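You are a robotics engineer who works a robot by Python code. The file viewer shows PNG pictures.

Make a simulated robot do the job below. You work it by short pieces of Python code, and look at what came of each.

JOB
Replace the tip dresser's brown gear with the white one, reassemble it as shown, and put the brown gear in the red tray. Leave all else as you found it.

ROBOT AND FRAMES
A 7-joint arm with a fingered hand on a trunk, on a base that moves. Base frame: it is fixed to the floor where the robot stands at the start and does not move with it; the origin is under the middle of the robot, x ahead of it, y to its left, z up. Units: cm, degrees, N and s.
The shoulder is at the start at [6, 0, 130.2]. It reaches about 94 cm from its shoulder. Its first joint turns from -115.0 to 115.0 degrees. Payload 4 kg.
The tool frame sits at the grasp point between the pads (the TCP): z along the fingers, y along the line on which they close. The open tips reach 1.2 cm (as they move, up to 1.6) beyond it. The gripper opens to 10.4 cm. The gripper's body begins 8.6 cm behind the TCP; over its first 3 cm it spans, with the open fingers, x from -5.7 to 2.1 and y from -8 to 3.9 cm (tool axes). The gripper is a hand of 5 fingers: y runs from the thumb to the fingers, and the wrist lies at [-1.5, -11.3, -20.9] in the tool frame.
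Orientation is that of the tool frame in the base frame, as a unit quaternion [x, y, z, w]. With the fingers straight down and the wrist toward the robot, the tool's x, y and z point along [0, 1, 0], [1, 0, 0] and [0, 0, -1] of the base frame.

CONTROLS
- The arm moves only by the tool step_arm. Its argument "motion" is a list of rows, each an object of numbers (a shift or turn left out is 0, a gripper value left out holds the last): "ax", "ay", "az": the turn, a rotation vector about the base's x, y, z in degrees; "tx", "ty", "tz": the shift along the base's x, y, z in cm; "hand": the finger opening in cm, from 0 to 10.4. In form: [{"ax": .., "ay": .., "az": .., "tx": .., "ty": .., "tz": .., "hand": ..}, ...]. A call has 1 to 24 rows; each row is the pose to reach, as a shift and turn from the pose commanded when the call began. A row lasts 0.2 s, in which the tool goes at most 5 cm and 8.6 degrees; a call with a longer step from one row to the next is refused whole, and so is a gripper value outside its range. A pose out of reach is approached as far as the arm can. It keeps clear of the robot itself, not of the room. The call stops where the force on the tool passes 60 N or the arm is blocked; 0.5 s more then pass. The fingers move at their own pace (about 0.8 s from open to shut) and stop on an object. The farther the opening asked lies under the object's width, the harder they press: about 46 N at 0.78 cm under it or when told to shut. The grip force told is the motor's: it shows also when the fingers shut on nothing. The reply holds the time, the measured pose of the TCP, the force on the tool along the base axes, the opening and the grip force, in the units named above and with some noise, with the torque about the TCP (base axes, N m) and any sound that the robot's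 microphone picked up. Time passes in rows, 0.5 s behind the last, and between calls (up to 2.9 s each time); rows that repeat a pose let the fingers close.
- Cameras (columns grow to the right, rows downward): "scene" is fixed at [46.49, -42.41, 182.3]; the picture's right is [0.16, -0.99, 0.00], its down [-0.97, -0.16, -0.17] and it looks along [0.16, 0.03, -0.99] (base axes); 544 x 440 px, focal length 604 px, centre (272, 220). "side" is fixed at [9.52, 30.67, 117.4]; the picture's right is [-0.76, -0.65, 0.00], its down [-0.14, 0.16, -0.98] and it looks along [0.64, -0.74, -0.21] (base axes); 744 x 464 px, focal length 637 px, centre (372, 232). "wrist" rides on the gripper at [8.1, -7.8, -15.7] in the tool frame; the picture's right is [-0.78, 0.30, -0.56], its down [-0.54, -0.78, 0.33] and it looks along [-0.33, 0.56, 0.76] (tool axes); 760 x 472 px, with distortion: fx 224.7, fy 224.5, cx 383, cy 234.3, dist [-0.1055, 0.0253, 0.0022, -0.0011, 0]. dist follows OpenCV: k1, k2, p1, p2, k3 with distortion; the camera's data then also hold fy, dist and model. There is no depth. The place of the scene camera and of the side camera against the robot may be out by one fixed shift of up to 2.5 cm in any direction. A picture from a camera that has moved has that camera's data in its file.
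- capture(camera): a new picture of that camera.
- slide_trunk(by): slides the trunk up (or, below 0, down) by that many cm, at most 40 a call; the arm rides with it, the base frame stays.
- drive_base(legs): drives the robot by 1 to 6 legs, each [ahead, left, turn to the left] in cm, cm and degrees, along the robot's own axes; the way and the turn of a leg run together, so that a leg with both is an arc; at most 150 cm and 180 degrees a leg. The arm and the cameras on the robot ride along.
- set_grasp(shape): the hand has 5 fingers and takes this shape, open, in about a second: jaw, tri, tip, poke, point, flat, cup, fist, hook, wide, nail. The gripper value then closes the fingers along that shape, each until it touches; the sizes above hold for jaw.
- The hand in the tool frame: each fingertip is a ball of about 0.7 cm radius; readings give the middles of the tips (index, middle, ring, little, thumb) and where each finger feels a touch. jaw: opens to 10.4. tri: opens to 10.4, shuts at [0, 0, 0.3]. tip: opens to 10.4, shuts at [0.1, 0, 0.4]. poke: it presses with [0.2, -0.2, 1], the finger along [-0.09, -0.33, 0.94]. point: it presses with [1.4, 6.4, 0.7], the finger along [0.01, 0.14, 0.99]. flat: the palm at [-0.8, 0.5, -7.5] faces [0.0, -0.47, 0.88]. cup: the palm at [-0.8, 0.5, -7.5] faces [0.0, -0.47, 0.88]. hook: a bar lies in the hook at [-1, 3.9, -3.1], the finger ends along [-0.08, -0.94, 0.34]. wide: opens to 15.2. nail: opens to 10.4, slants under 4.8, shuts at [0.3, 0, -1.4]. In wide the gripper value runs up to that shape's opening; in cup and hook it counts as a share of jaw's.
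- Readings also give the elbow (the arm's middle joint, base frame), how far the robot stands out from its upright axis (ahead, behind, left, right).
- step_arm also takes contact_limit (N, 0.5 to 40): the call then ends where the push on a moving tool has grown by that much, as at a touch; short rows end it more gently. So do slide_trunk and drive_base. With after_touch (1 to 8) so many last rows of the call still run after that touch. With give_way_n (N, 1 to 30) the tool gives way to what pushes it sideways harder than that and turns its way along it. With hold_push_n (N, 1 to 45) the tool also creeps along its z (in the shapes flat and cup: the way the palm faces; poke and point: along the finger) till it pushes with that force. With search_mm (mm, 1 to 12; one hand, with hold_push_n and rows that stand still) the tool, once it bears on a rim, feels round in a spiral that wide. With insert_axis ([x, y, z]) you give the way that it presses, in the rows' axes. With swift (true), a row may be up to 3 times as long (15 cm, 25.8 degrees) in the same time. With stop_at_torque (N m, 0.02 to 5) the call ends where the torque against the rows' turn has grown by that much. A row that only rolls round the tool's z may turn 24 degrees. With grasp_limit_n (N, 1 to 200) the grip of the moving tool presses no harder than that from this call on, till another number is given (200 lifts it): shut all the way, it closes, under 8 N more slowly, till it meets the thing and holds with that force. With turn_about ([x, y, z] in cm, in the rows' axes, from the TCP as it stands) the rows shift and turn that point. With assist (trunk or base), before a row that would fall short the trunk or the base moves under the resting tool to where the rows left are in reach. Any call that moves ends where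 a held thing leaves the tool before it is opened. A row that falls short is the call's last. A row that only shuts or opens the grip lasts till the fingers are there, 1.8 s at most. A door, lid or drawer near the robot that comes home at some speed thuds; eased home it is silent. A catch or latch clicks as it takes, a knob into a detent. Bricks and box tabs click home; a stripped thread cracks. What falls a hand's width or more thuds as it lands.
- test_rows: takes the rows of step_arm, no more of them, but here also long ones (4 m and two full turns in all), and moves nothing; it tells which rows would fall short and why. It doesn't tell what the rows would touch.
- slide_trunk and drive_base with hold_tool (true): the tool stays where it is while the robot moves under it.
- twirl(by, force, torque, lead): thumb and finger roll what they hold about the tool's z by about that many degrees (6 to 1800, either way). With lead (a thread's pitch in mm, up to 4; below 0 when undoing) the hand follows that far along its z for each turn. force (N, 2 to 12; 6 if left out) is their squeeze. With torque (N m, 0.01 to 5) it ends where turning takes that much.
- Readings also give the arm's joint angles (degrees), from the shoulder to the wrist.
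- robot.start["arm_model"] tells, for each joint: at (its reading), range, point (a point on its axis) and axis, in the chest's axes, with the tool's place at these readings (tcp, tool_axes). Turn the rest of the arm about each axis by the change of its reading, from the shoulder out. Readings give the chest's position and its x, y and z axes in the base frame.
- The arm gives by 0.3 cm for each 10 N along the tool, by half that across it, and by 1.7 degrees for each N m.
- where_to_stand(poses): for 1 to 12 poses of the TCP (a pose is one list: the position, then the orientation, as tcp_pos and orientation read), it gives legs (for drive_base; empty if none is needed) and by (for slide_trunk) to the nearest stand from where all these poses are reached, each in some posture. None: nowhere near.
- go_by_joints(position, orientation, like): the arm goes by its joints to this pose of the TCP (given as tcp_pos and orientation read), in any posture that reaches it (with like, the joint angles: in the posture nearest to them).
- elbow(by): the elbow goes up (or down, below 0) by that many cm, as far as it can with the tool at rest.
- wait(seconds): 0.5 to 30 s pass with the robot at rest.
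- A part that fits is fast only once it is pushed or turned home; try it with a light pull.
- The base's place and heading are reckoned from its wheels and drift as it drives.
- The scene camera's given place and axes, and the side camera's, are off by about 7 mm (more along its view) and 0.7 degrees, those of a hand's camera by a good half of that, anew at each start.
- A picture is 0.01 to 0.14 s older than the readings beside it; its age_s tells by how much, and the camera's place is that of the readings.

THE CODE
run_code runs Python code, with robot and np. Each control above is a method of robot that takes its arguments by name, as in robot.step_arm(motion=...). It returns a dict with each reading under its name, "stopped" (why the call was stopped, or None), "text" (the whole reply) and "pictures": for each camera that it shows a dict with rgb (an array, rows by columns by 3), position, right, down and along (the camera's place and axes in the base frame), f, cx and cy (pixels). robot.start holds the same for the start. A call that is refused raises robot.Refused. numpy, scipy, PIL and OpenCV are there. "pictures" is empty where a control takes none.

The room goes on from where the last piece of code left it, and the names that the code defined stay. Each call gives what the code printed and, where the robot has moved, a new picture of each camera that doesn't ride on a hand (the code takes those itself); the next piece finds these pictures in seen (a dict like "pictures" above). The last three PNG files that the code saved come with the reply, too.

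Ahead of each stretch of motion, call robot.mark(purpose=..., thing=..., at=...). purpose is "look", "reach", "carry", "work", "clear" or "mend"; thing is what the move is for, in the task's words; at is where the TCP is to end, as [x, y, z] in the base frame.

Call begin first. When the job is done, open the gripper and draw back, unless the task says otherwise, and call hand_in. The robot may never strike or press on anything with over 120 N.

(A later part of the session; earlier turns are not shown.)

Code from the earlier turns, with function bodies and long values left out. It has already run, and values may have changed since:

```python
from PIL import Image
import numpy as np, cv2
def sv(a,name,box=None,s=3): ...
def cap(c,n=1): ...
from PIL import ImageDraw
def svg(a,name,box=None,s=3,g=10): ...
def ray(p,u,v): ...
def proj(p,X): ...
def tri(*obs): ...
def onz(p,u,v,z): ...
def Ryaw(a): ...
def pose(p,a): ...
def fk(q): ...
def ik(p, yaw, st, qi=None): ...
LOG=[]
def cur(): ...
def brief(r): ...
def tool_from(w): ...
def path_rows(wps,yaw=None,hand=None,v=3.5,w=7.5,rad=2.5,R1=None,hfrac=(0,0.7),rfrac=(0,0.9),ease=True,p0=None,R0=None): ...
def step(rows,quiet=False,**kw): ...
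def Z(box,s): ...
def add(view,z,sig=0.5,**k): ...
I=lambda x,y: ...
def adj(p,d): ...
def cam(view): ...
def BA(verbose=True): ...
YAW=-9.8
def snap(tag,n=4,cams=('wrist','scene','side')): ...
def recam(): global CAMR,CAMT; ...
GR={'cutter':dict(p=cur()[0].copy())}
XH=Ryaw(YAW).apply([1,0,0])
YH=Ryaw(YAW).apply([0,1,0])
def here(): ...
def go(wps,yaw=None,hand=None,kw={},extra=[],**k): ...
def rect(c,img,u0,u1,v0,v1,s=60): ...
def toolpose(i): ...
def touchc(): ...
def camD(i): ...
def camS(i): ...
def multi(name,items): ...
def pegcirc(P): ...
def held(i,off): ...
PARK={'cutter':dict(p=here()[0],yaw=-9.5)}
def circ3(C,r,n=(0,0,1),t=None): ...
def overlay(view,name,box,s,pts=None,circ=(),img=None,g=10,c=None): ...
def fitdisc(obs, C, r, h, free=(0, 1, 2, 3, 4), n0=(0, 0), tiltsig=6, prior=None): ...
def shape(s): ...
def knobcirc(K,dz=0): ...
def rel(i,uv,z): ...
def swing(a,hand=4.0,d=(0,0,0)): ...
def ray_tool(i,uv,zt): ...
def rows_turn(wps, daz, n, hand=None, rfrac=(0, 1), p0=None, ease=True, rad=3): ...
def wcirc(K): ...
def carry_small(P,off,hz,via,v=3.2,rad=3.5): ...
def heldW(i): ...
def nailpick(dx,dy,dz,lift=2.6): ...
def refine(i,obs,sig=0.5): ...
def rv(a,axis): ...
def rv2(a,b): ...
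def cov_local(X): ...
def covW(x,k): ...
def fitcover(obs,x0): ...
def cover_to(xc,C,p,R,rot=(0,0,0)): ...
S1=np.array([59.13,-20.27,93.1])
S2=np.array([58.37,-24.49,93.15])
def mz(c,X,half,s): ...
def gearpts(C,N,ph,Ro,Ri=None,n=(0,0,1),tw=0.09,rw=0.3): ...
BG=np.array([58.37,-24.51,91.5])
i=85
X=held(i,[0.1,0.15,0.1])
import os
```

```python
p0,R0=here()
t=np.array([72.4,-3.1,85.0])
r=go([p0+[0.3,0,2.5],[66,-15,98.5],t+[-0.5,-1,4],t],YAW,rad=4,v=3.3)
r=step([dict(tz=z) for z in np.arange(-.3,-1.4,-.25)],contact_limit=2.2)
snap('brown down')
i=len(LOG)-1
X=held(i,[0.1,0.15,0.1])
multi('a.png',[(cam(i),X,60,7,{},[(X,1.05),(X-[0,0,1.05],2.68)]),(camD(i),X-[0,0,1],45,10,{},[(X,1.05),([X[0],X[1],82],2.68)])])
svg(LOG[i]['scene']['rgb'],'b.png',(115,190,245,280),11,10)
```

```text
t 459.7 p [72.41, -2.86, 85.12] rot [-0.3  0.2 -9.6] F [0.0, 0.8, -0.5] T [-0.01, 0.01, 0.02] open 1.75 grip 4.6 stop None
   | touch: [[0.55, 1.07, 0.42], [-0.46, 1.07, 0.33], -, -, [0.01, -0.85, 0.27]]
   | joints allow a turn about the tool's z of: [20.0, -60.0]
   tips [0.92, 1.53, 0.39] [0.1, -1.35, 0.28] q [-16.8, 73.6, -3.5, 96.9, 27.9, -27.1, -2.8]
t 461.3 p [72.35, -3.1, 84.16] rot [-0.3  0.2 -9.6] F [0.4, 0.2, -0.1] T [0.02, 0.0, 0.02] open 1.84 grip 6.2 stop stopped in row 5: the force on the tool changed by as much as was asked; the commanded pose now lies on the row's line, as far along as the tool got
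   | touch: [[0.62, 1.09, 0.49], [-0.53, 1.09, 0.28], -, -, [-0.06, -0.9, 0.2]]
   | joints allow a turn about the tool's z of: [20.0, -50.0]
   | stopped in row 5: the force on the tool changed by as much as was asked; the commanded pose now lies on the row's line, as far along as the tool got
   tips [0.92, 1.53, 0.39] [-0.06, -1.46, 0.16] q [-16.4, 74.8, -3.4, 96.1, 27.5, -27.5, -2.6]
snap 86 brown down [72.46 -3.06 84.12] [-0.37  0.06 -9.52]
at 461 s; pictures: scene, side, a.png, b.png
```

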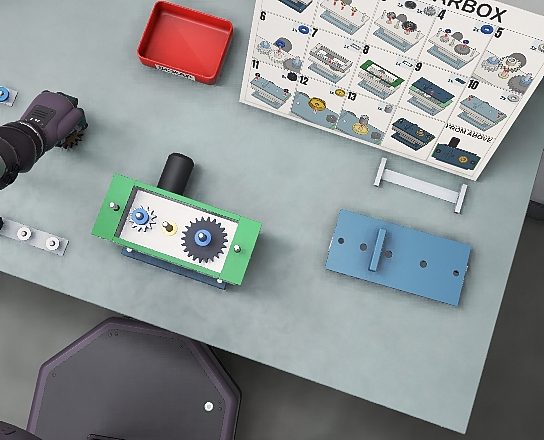

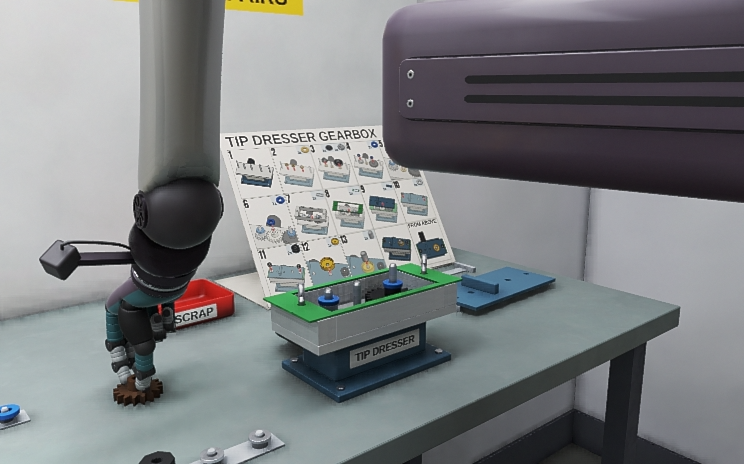

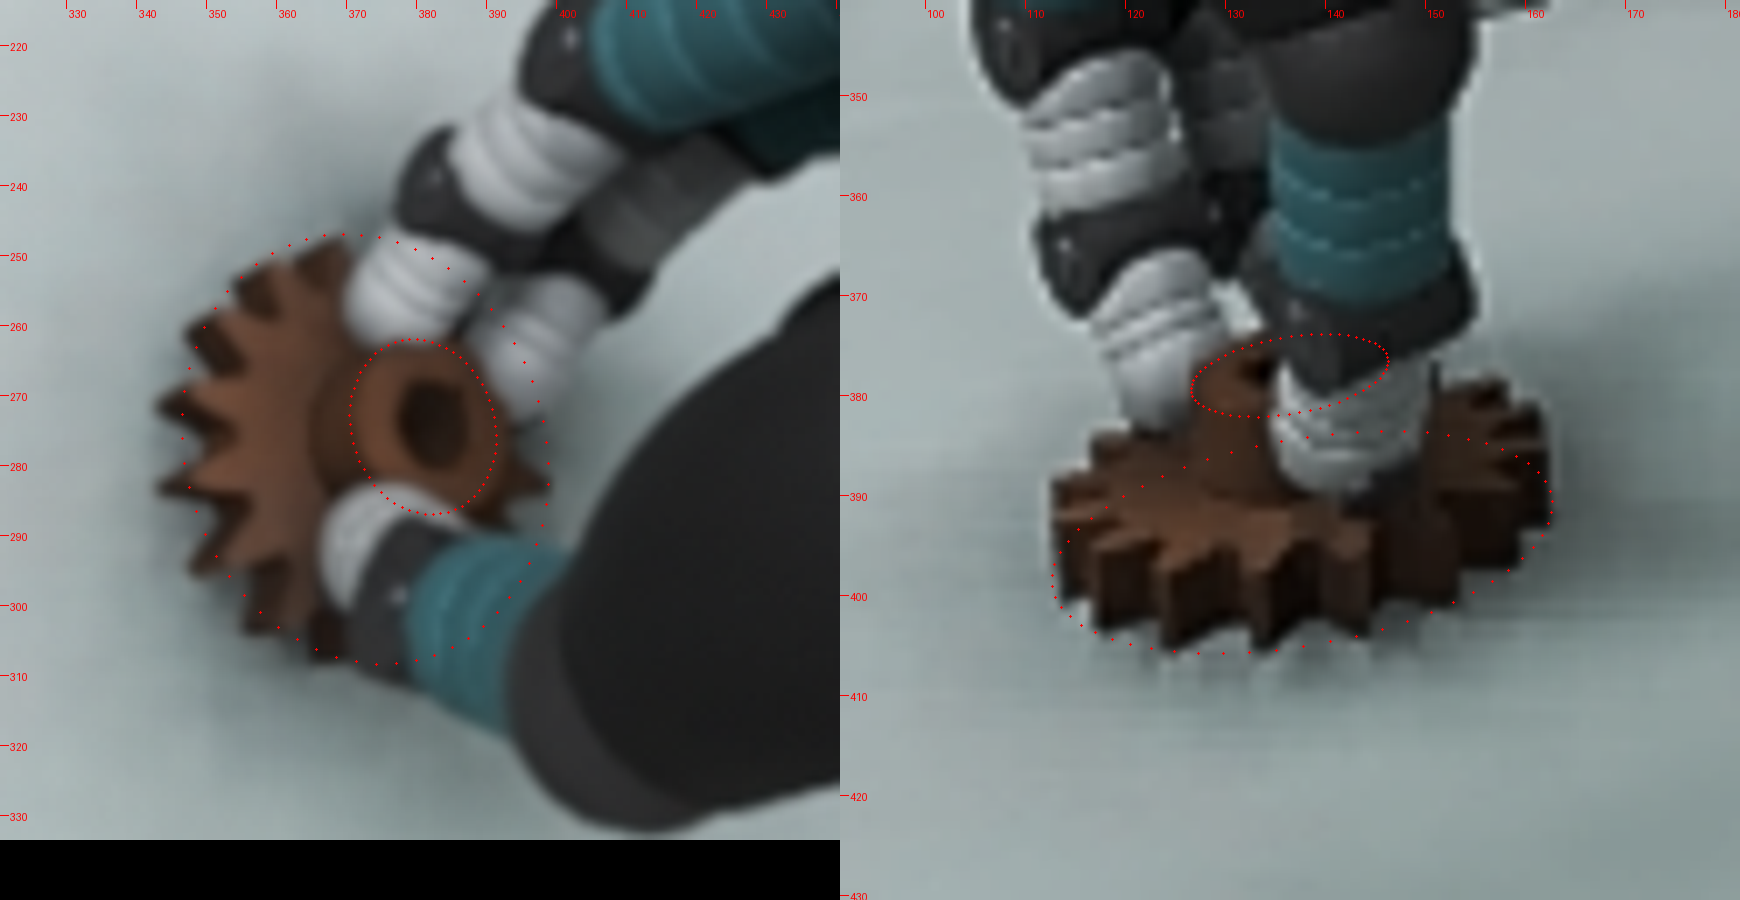

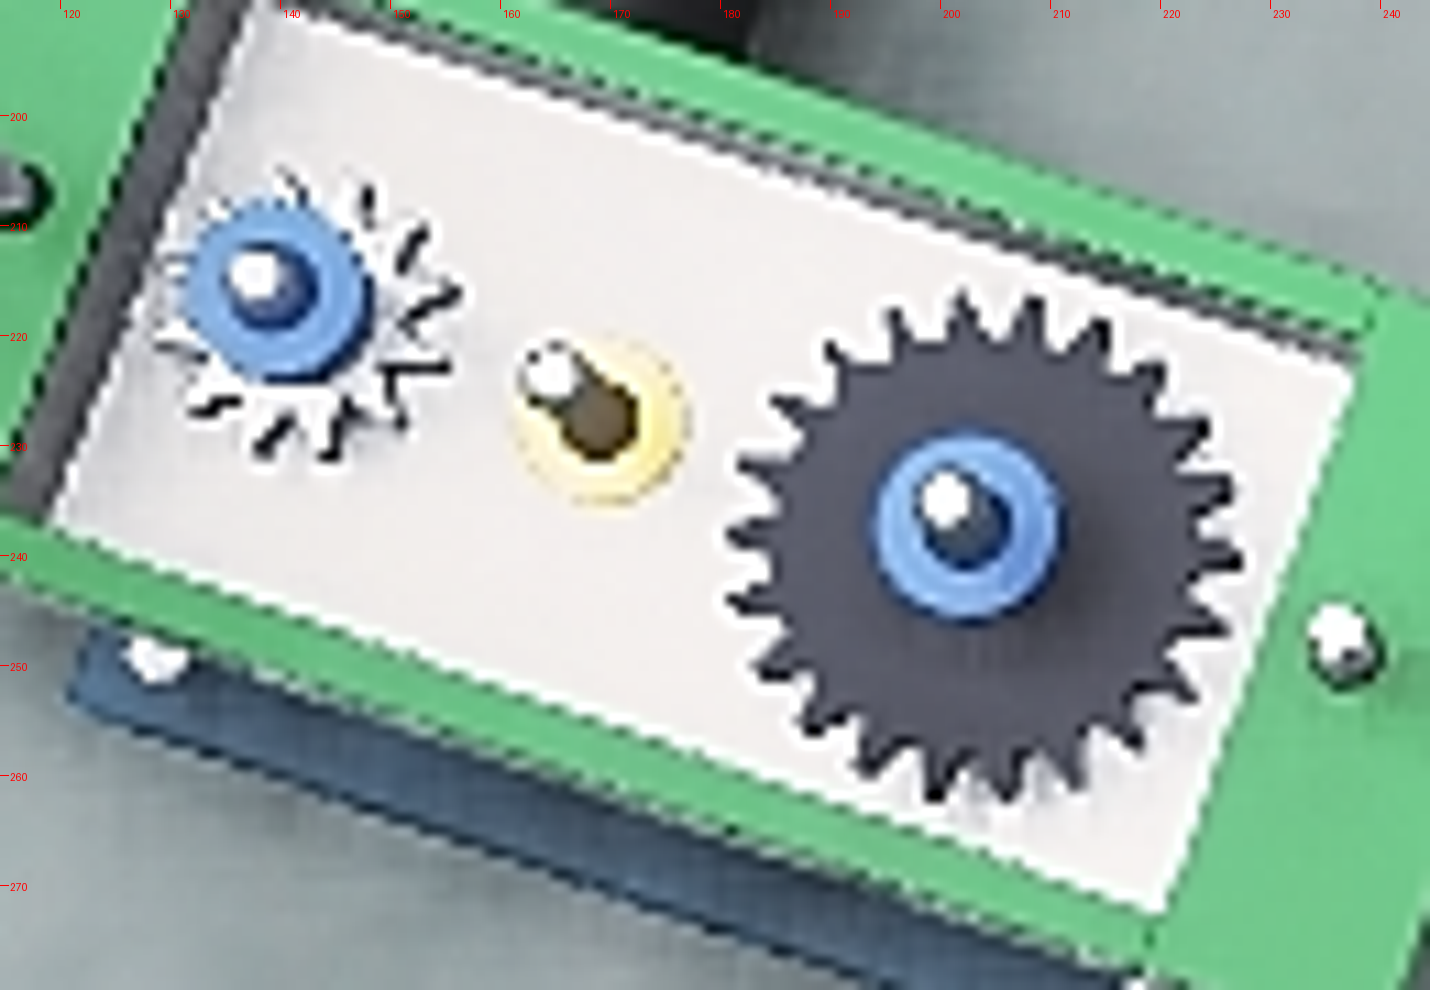

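```python
PARK['brown']={'p':here()[0],'yaw':YAW}
robot.mark(purpose='clear',thing='brown gear',at=[72.4,-3.1,87])
step([dict(hand=2.2),dict(hand=2.9),dict(hand=3.2,tz=0.6)],quiet=True)
WH=np.array([72.25,17.53,84.1]);offG=np.array([0.08,0.13,0])
tG=WH-Ryaw(YAW).apply(offG);tG[2]=84.12
robot.mark(purpose='reach',thing='white gear',at=[float(v) for v in tG])
p0,R0=here()
r=go([p0+[0,0.5,4],tG+[0,-2,5.5],tG+[0,0,2.3]],YAW,3.4,rad=3,v=3.5)
snap('over white')
i=len(LOG)-1
multi('a.png',[(cam(i),WH,60,9,{},[(WH,1.05),(WH,.53),gearpts(WH-[0,0,1.1],16,1.0,2.68)])])
```

```text
t 465.5 p [72.01, 17.35, 86.57] rot [ -0.1  -0.1 -10. ] F [0.2, -0.2, -0.6] T [-0.01, 0.03, -0.03] open 3.53 grip 0.0 stop None
   | joints allow a turn about the tool's z of: [100.0, 0.0]
   tips [0.82, 2.42, 0.39] [-0.02, -2.43, 0.28] q [-50.7, 77.3, -18.2, 80.8, 99.7, -13.8, -42.7]
snap 87 over white [72.01 17.19 86.51] [-0.07 -0.1  -9.95]
at 466 s; pictures: scene, side, a.png
```

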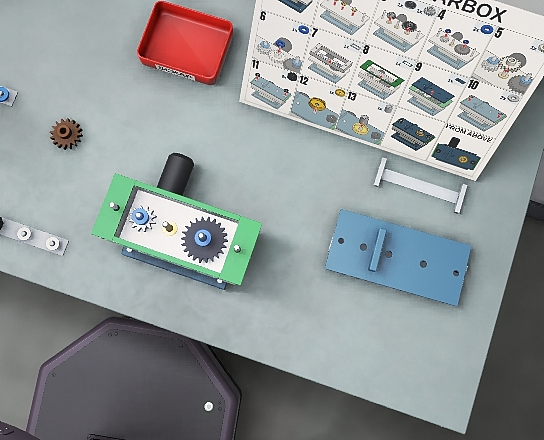

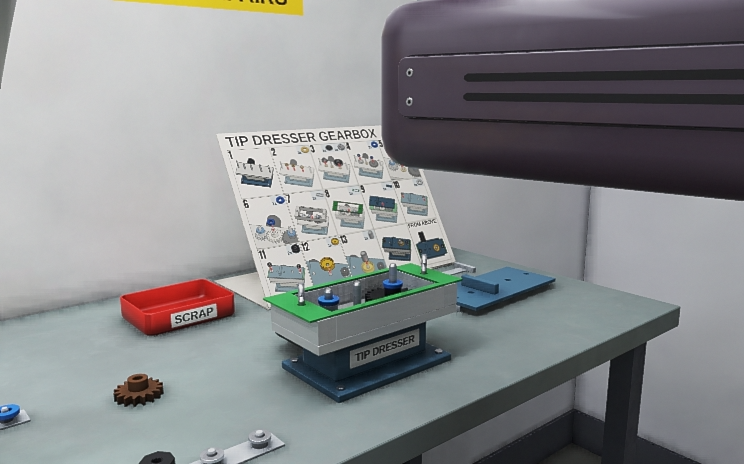

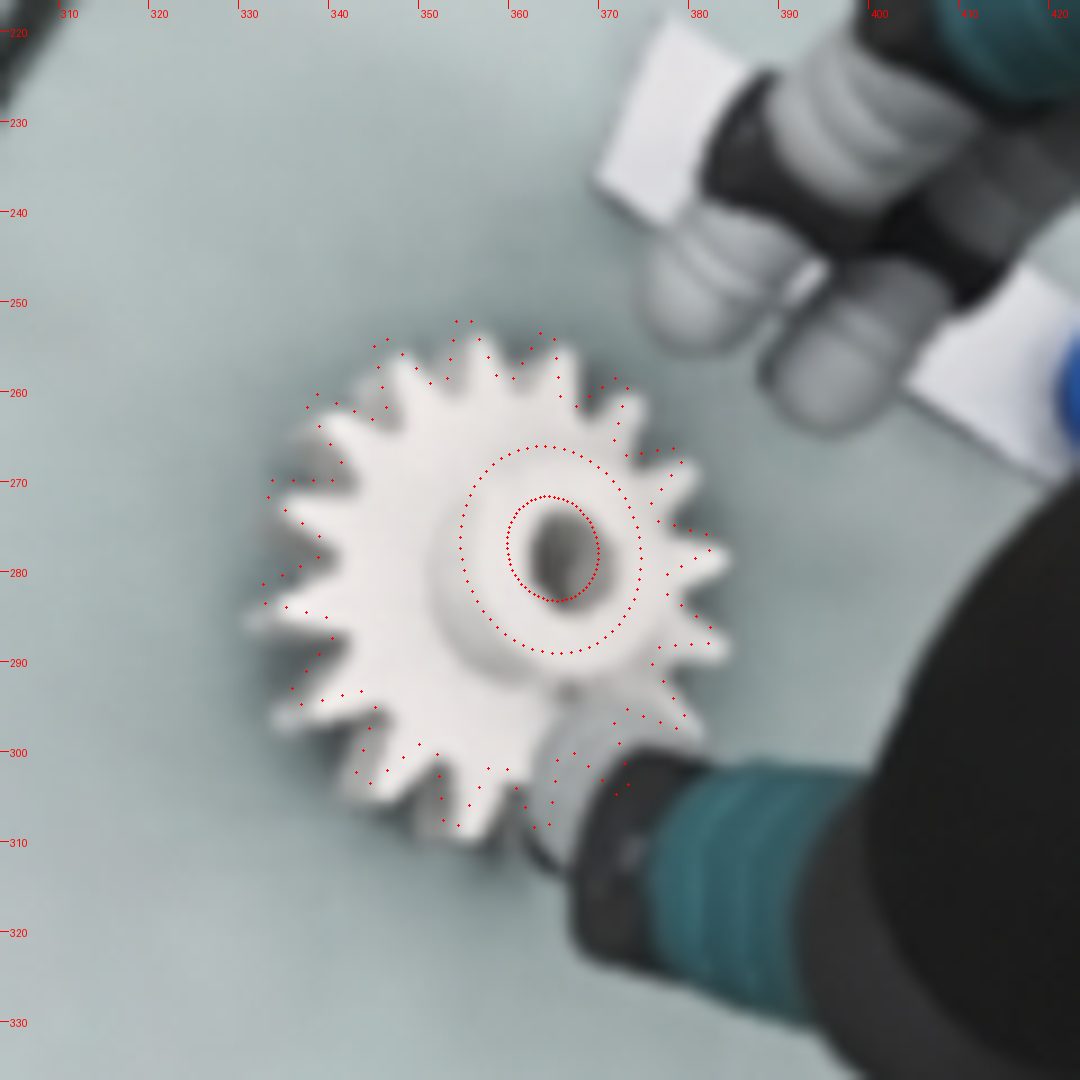

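```python
i=87;zw=mz(cam(i),WH,60,9)
X,o=rel(i,zw(572,562),84.07);print(X,o)
p,R=toolpose(i);d=X-Ryaw(YAW).apply(offG)-p;d[2]=84.12-(p[2]+cur()[0][2])/2;print(d)
rows=[dict(tx=d[0]*f,ty=d[1]*f,tz=d[2]*g,hand=h) for f,g,h in [(.5,.25,3.3),(1,.62,3.1),(1,.9,2.9),(1,1,2.7)]]
step(rows,quiet=True)
r=step([dict(hand=2.1),dict(hand=1.5),dict(hand=1.0),dict(hand=1.0),dict(hand=1.0),dict(hand=1.0)],grasp_limit_n=8)
snap('white grip')
robot.mark(purpose='carry',thing='white gear to the middle shaft',at=[58.25,-24.6,91.6])
if r['gripper_force']>3:
    r=step([dict(tz=z) for z in (.3,1.0,2.0,3.0)])
snap('white up')
i=len(LOG)-1
X=held(i,[0.1,0.15,0.05]);X2=held(86,[0.1,0.15,0.05])
multi('a.png',[(cam(i),X,55,8,{},[(X,1.05),(X,.53),gearpts(X-[0,0,1.1],16,1.0,2.68)]),(cam(86),X2,55,8,{},[(X2,1.05),(X2,.53),gearpts(X2-[0,0,1.1],16,2.5,2.68)])])
```

```text
[72.19 17.28 84.07] [0.12 0.16 2.44]
[ 0.04  0.03 -2.42]
t 468.6 p [72.18, 17.4, 84.14] rot [  0.   -0.2 -10. ] F [0.3, 0.1, 3.7] T [0.03, -0.01, -0.03] open 1.73 grip 7.6 stop None
   | mean force: [-0.11, -0.49, 3.15]
   | touch: [[0.72, 1.19, 0.5], [-0.52, 0.89, 0.32], -, -, [0.17, -1.07, 0.46]]
   | joints allow a turn about the tool's z of: [90.0, 0.0]
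   tips [0.82, 1.52, 0.38] [0.02, -1.53, 0.14] q [-50.6, 81.2, -18.3, 77.5, 98.7, -13.9, -40.5]
snap 88 white grip [72.28 17.4  84.18] [ 0.03 -0.18 -9.87]
t 470.0 p [72.04, 17.55, 87.16] rot [ 0.1 -0.1 -9.8] F [-0.1, -1.5, 0.1] T [-0.01, 0.01, -0.01] open 1.75 grip 7.8 stop None
   | touch: [[0.85, 1.1, 0.4], [-0.61, 0.8, 0.31], -, -, [0.16, -0.98, 0.22]]
   | joints allow a turn about the tool's z of: [100.0, 0.0]
   tips [0.82, 1.52, 0.38] [-0.08, -1.47, 0.13] q [-50.6, 76.5, -17.9, 81.1, 100.4, -14.1, -43.9]
snap 89 white up [72.1  17.64 87.05] [ 0.05  0.02 -9.81]
at 470 s; pictures: scene, side, a.png
```

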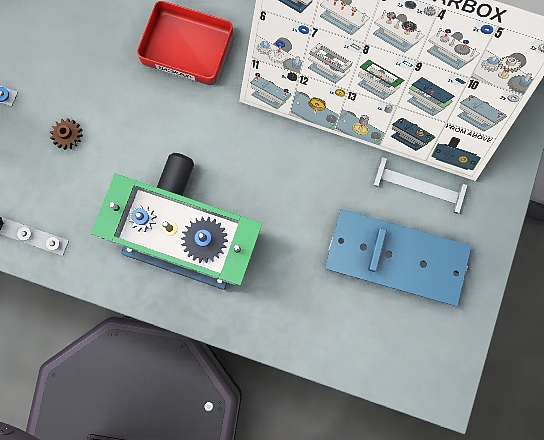

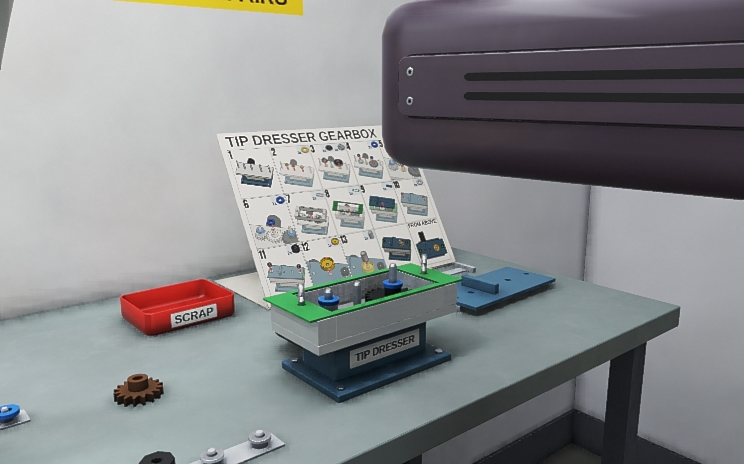

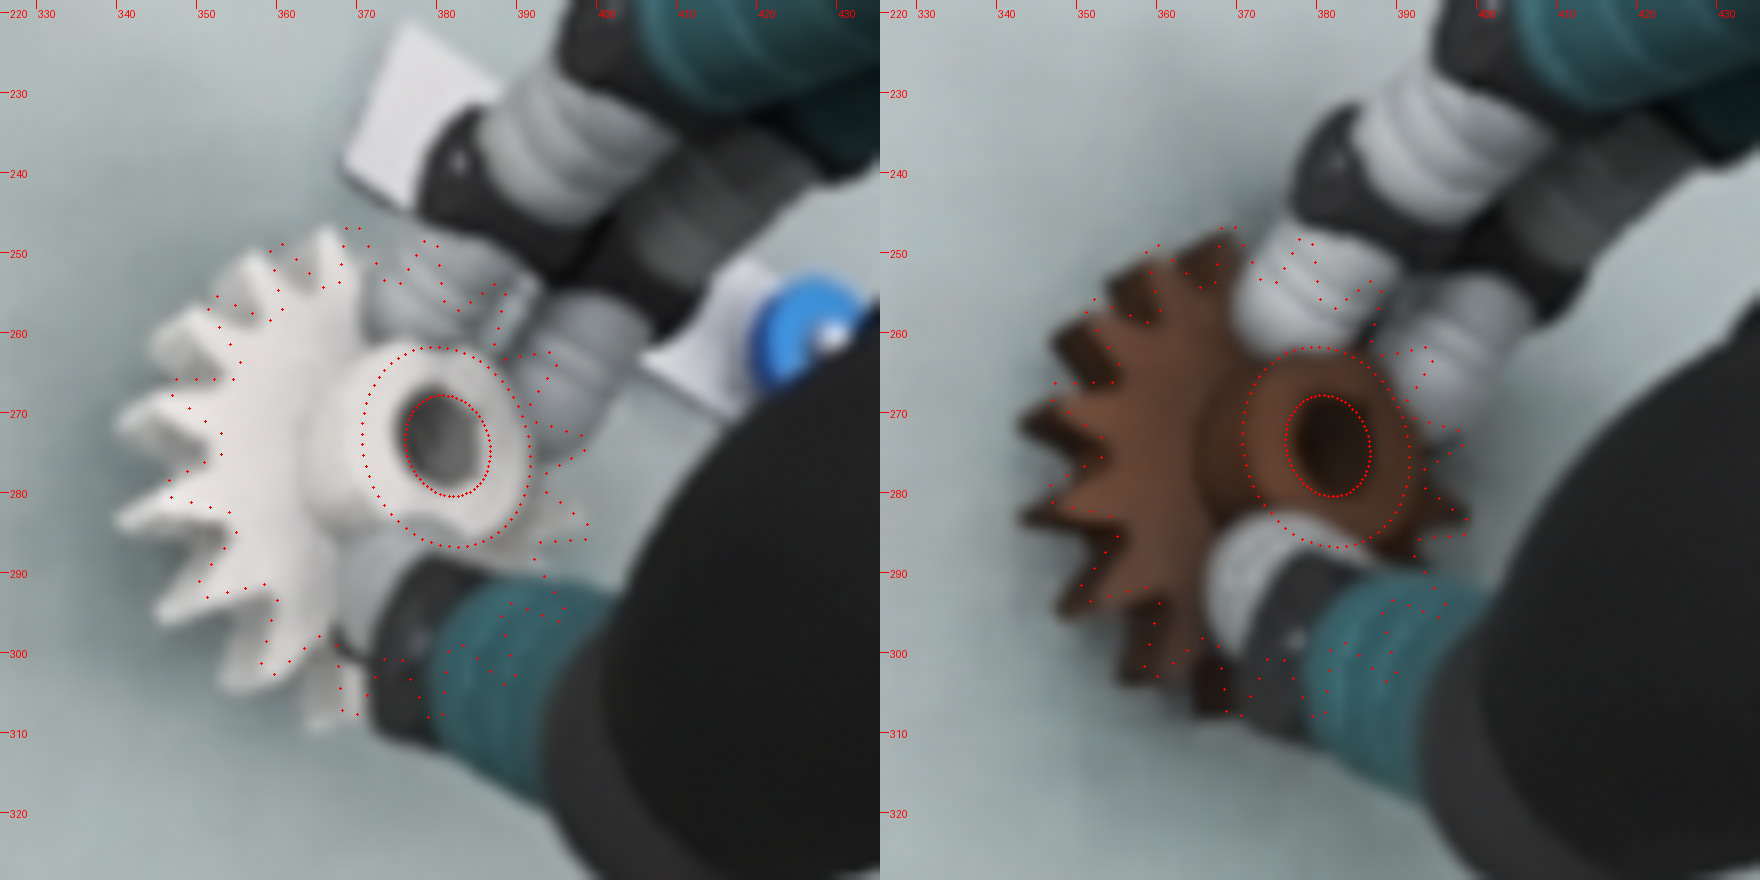

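```python
offW=np.array([0.22,0.13,0])
t=np.array([58.37,-24.51,0])-Ryaw(YAW).apply(offW);t[2]=96.0
p0,R0=here()
r=go([p0+[-1,-3,4.5],[64,-10,99],t+[0.3,1,3],t],YAW,rad=4,v=3.5)
snap('white over s2')
i=len(LOG)-1
X=held(i,offW+[0,0,0.05])
multi('a.png',[(cam(i),X,60,8,{'s1':S1,'s2':S2},[(X,1.05),(X,.53),gearpts(X-[0,0,1.1],16,1.0,2.68),([S1[0],S1[1],92],1.25)]),(camD(i),X-[0,0,2],40,12,{'s2':S2},[(X,1.05),(X-[0,0,1.1],2.68),(X-[0,0,2.05],2.68)])])
```

```text
t 475.1 p [58.45, -24.84, 95.9] rot [ 0.1 -0.1 -9.8] F [-0.4, 0.0, 0.1] T [-0.01, -0.02, 0.04] open 1.68 grip 7.6 stop None
   | touch: [[0.87, 1.13, 0.38], [-0.56, 0.78, 0.28], -, -, [0.1, -0.84, 0.23]]
   | joints allow a turn about the tool's z of: [60.0, -330.0]
   tips [0.82, 1.52, 0.38] [-0.08, -1.47, 0.13] q [23.7, 52.5, -3.7, 128.3, -19.6, -38.7, 4.4]
snap 90 white over s2 [ 58.35 -24.78  95.86] [ 0.22 -0.05 -9.8 ]
at 475 s; pictures: scene, side, a.png
```

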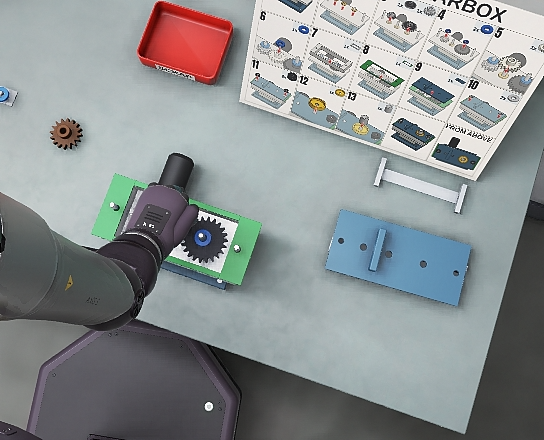

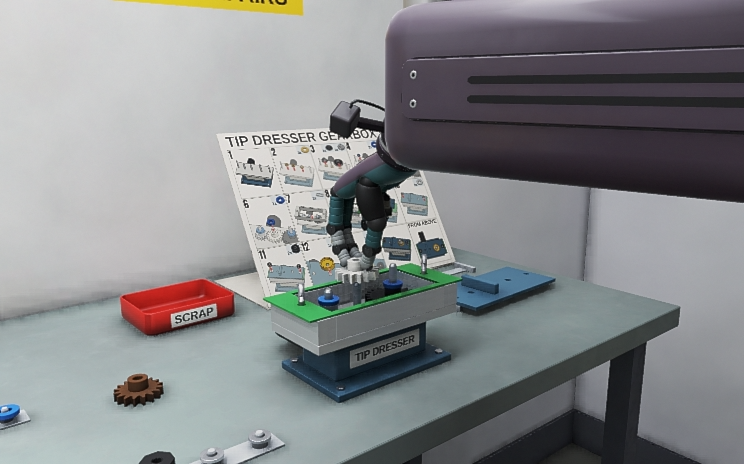

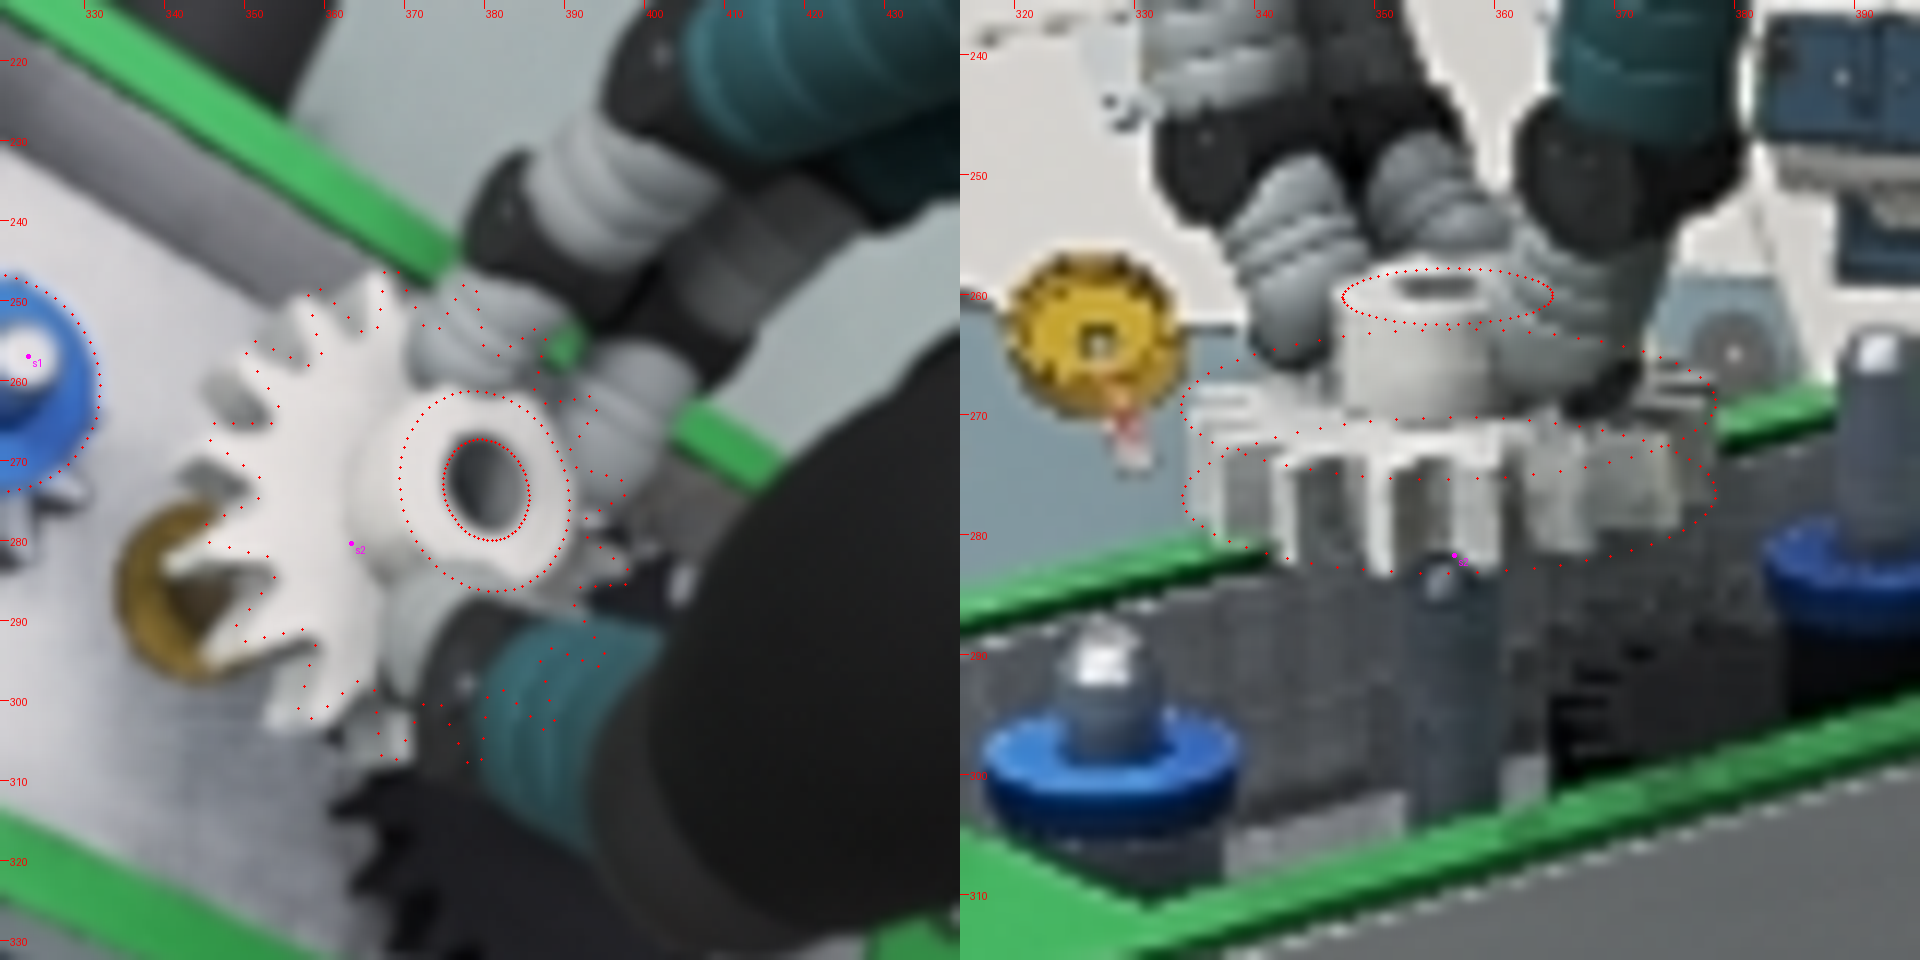

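```python
d=np.array([-0.13,0.07])
step([dict(tx=d[0],ty=d[1],tz=-0.2),dict(tx=d[0],ty=d[1],tz=-0.4)],quiet=True)
r=step([dict(tz=z) for z in np.arange(-.3,-4.25,-.33)],contact_limit=3)
snap('white lowered')
i=len(LOG)-1
X=held(i,offW+[0,0,0.05])
multi('a.png',[(cam(i),X,60,8,{'s1':S1,'s2':S2},[(X,1.05),(X,.53),gearpts(X-[0,0,1.1],16,1.0,2.68),([S1[0],S1[1],92],1.25)]),(camD(i),X-[0,0,1],40,12,{'s2':S2},[(X,1.05),(BG,1.05)])])
```

```text
t 478.7 p [58.11, -24.64, 92.68] rot [ 0.1 -0.1 -9.8] F [1.1, 0.0, -0.4] T [0.03, -0.03, 0.02] open 1.56 grip 8.0 stop stopped in row 11: the force on the tool changed by as much as was asked; the commanded pose now lies on the row's line, as far along as the tool got
   | touch: [[0.71, 1.16, 0.39], [-0.6, 0.93, 0.33], -, -, [0.22, -0.78, 0.19]]
   | joints allow a turn about the tool's z of: [350.0, -320.0]
   | stopped in row 11: the force on the tool changed by as much as was asked; the commanded pose now lies on the row's line, as far along as the tool got
   tips [0.78, 1.56, 0.38] [-0.08, -1.47, 0.13] q [23.2, 59.4, -4.0, 125.7, -17.9, -43.0, 3.1]
snap 91 white lowered [ 58.24 -24.61  92.69] [ 0.19 -0.1  -9.75]
at 479 s; pictures: scene, side, a.png
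```

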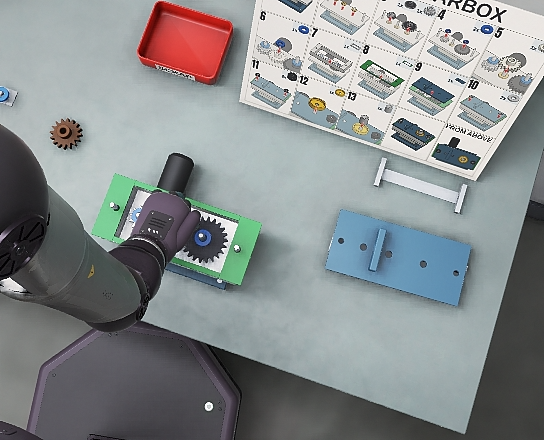

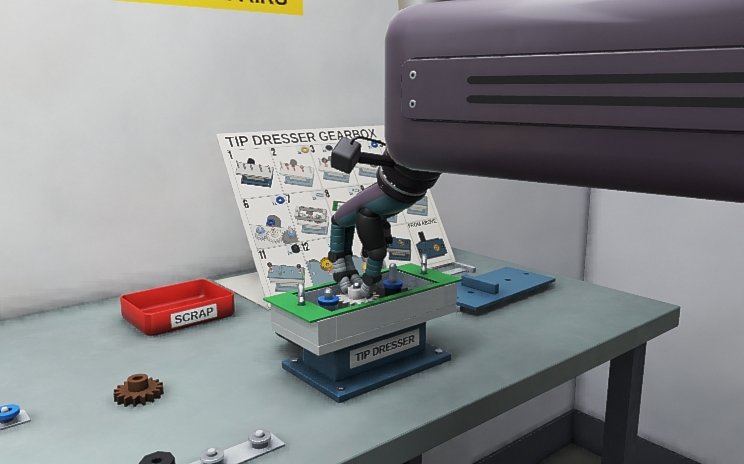

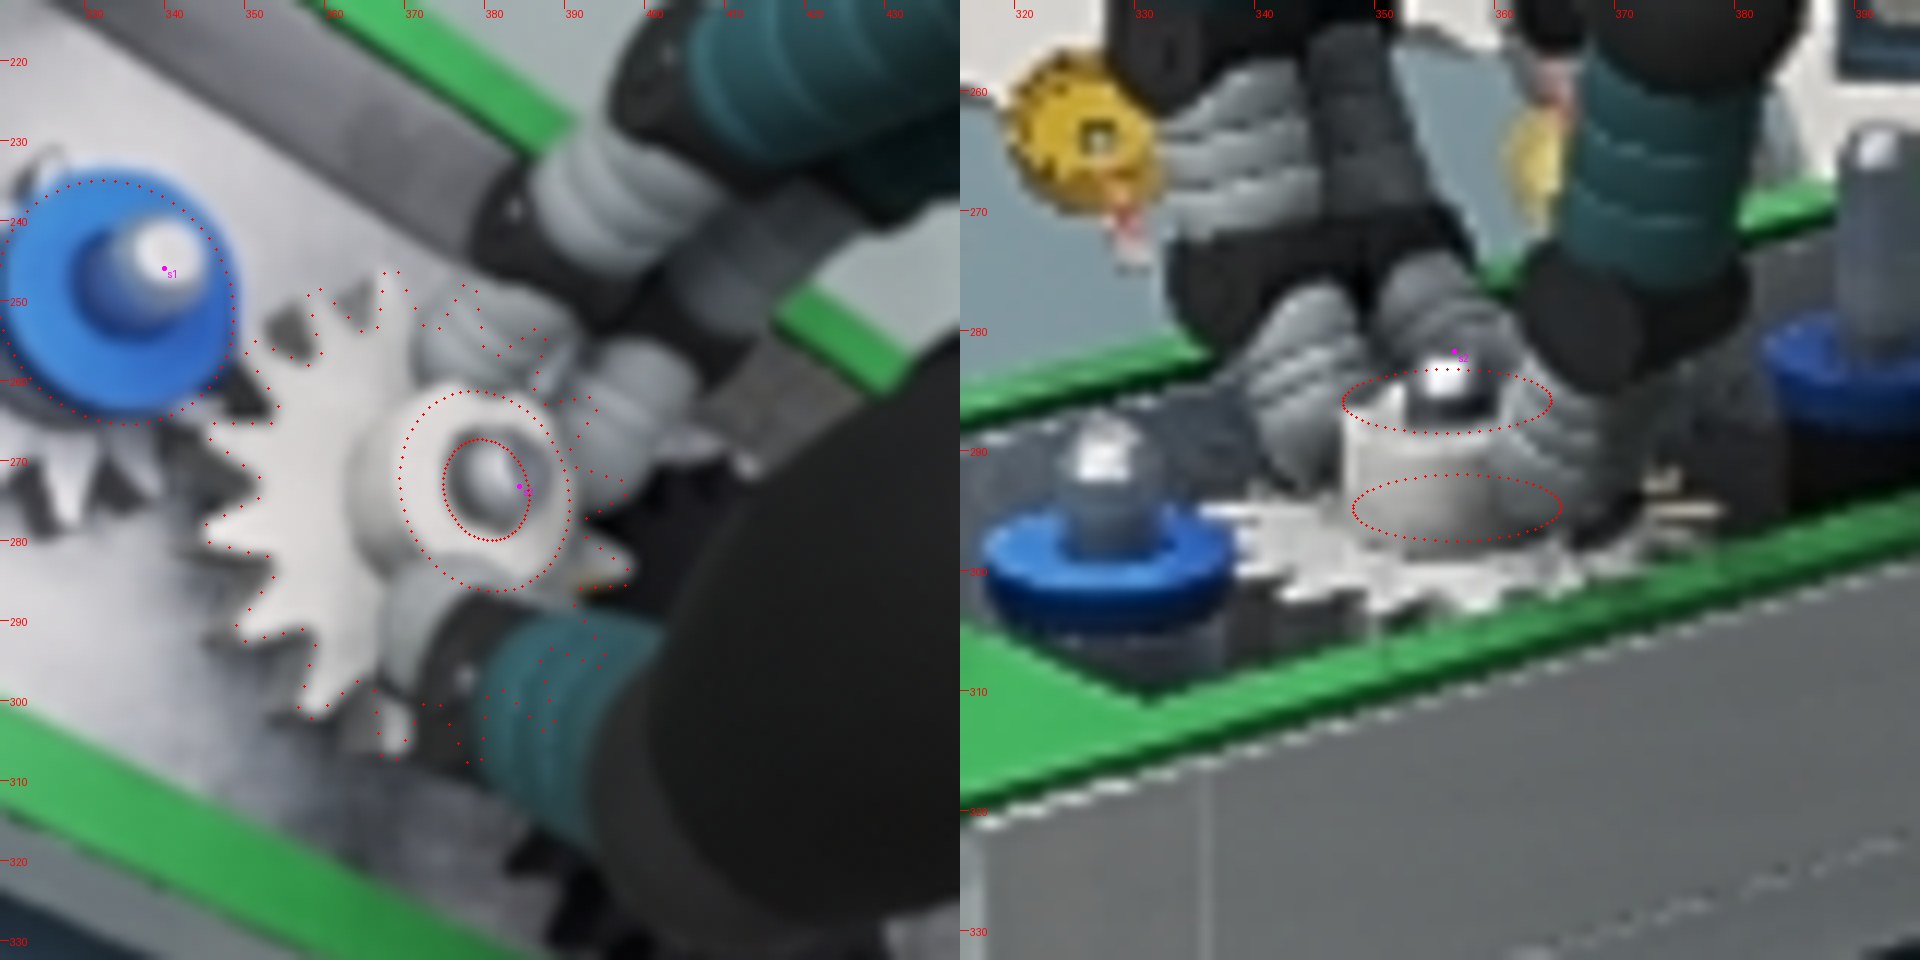

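```python
from scipy.ndimage import map_coordinates
def ring(c,C,r,a):
    P=np.array(C)+np.stack([r*np.cos(np.radians(a)),r*np.sin(np.radians(a)),0*a],1);uv=proj(c,P)
    return np.stack([map_coordinates(c['rgb'][...,k].astype(float),[uv[:,1],uv[:,0]],order=1) for k in range(3)],1)
def rect(c,C,z,half=7.5,s=60,hy=4.2,marks=()):
    # top view rectified at height z: up = YH, left = XH
    a=np.arange(half,-half,-1/s);b=np.arange(hy,-hy,-1/s);A,B=np.meshgrid(a,b)
    P=np.array([C[0],C[1],z])+A[...,None]*XH+B[...,None]*YH;uv=proj(c,P.reshape(-1,3)).reshape(*A.shape,2).astype(np.float32)
    im=Image.fromarray(cv2.remap(c['rgb'],uv[...,0],uv[...,1],cv2.INTER_CUBIC));d=ImageDraw.Draw(im)
    for col,M in marks:
        for X in np.atleast_2d(M):
            q=X-np.array([C[0],C[1],z]);x=(half-q@XH)*s;y=(hy-q@YH)*s;d.ellipse([x-1,y-1,x+1,y+1],fill=col)
    return im
def stack(ims,name,horiz=False):
    if horiz:
        o=Image.new('RGB',(sum(i.width for i in ims),max(i.height for i in ims)));x=0
        for i in ims:o.paste(i,(x,0));x+=i.width
    else:
        o=Image.new('RGB',(max(i.width for i in ims),sum(i.height for i in ims)));y=0
        for i in ims:o.paste(i,(0,y));y+=i.height
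    o.save(name)
C=np.array([58.2,-25.5,0])
mk=[((255,0,0),gearpts([58.37,-24.51,90.45],16,2.0,2.68))]
stack([rect(camS(82),C,90.45,8.5,70,marks=mk),rect(camS(86),C,90.45,8.5,70,marks=mk),rect(cam(83),C,90.45,8.5,70,marks=mk)],'a.png')
mk2=[((255,0,0),gearpts([58.37,-24.51,91.55],16,2.0,2.68))]
stack([rect(cam(91),C,91.55,8.5,70,marks=mk2),rect(cam(91),C,90.45,8.5,70,marks=mk),rect(cam(90),C,90.45,8.5,70,marks=mk)],'b.png')
```

```text
at 479 s; pictures: a.png, b.png
```

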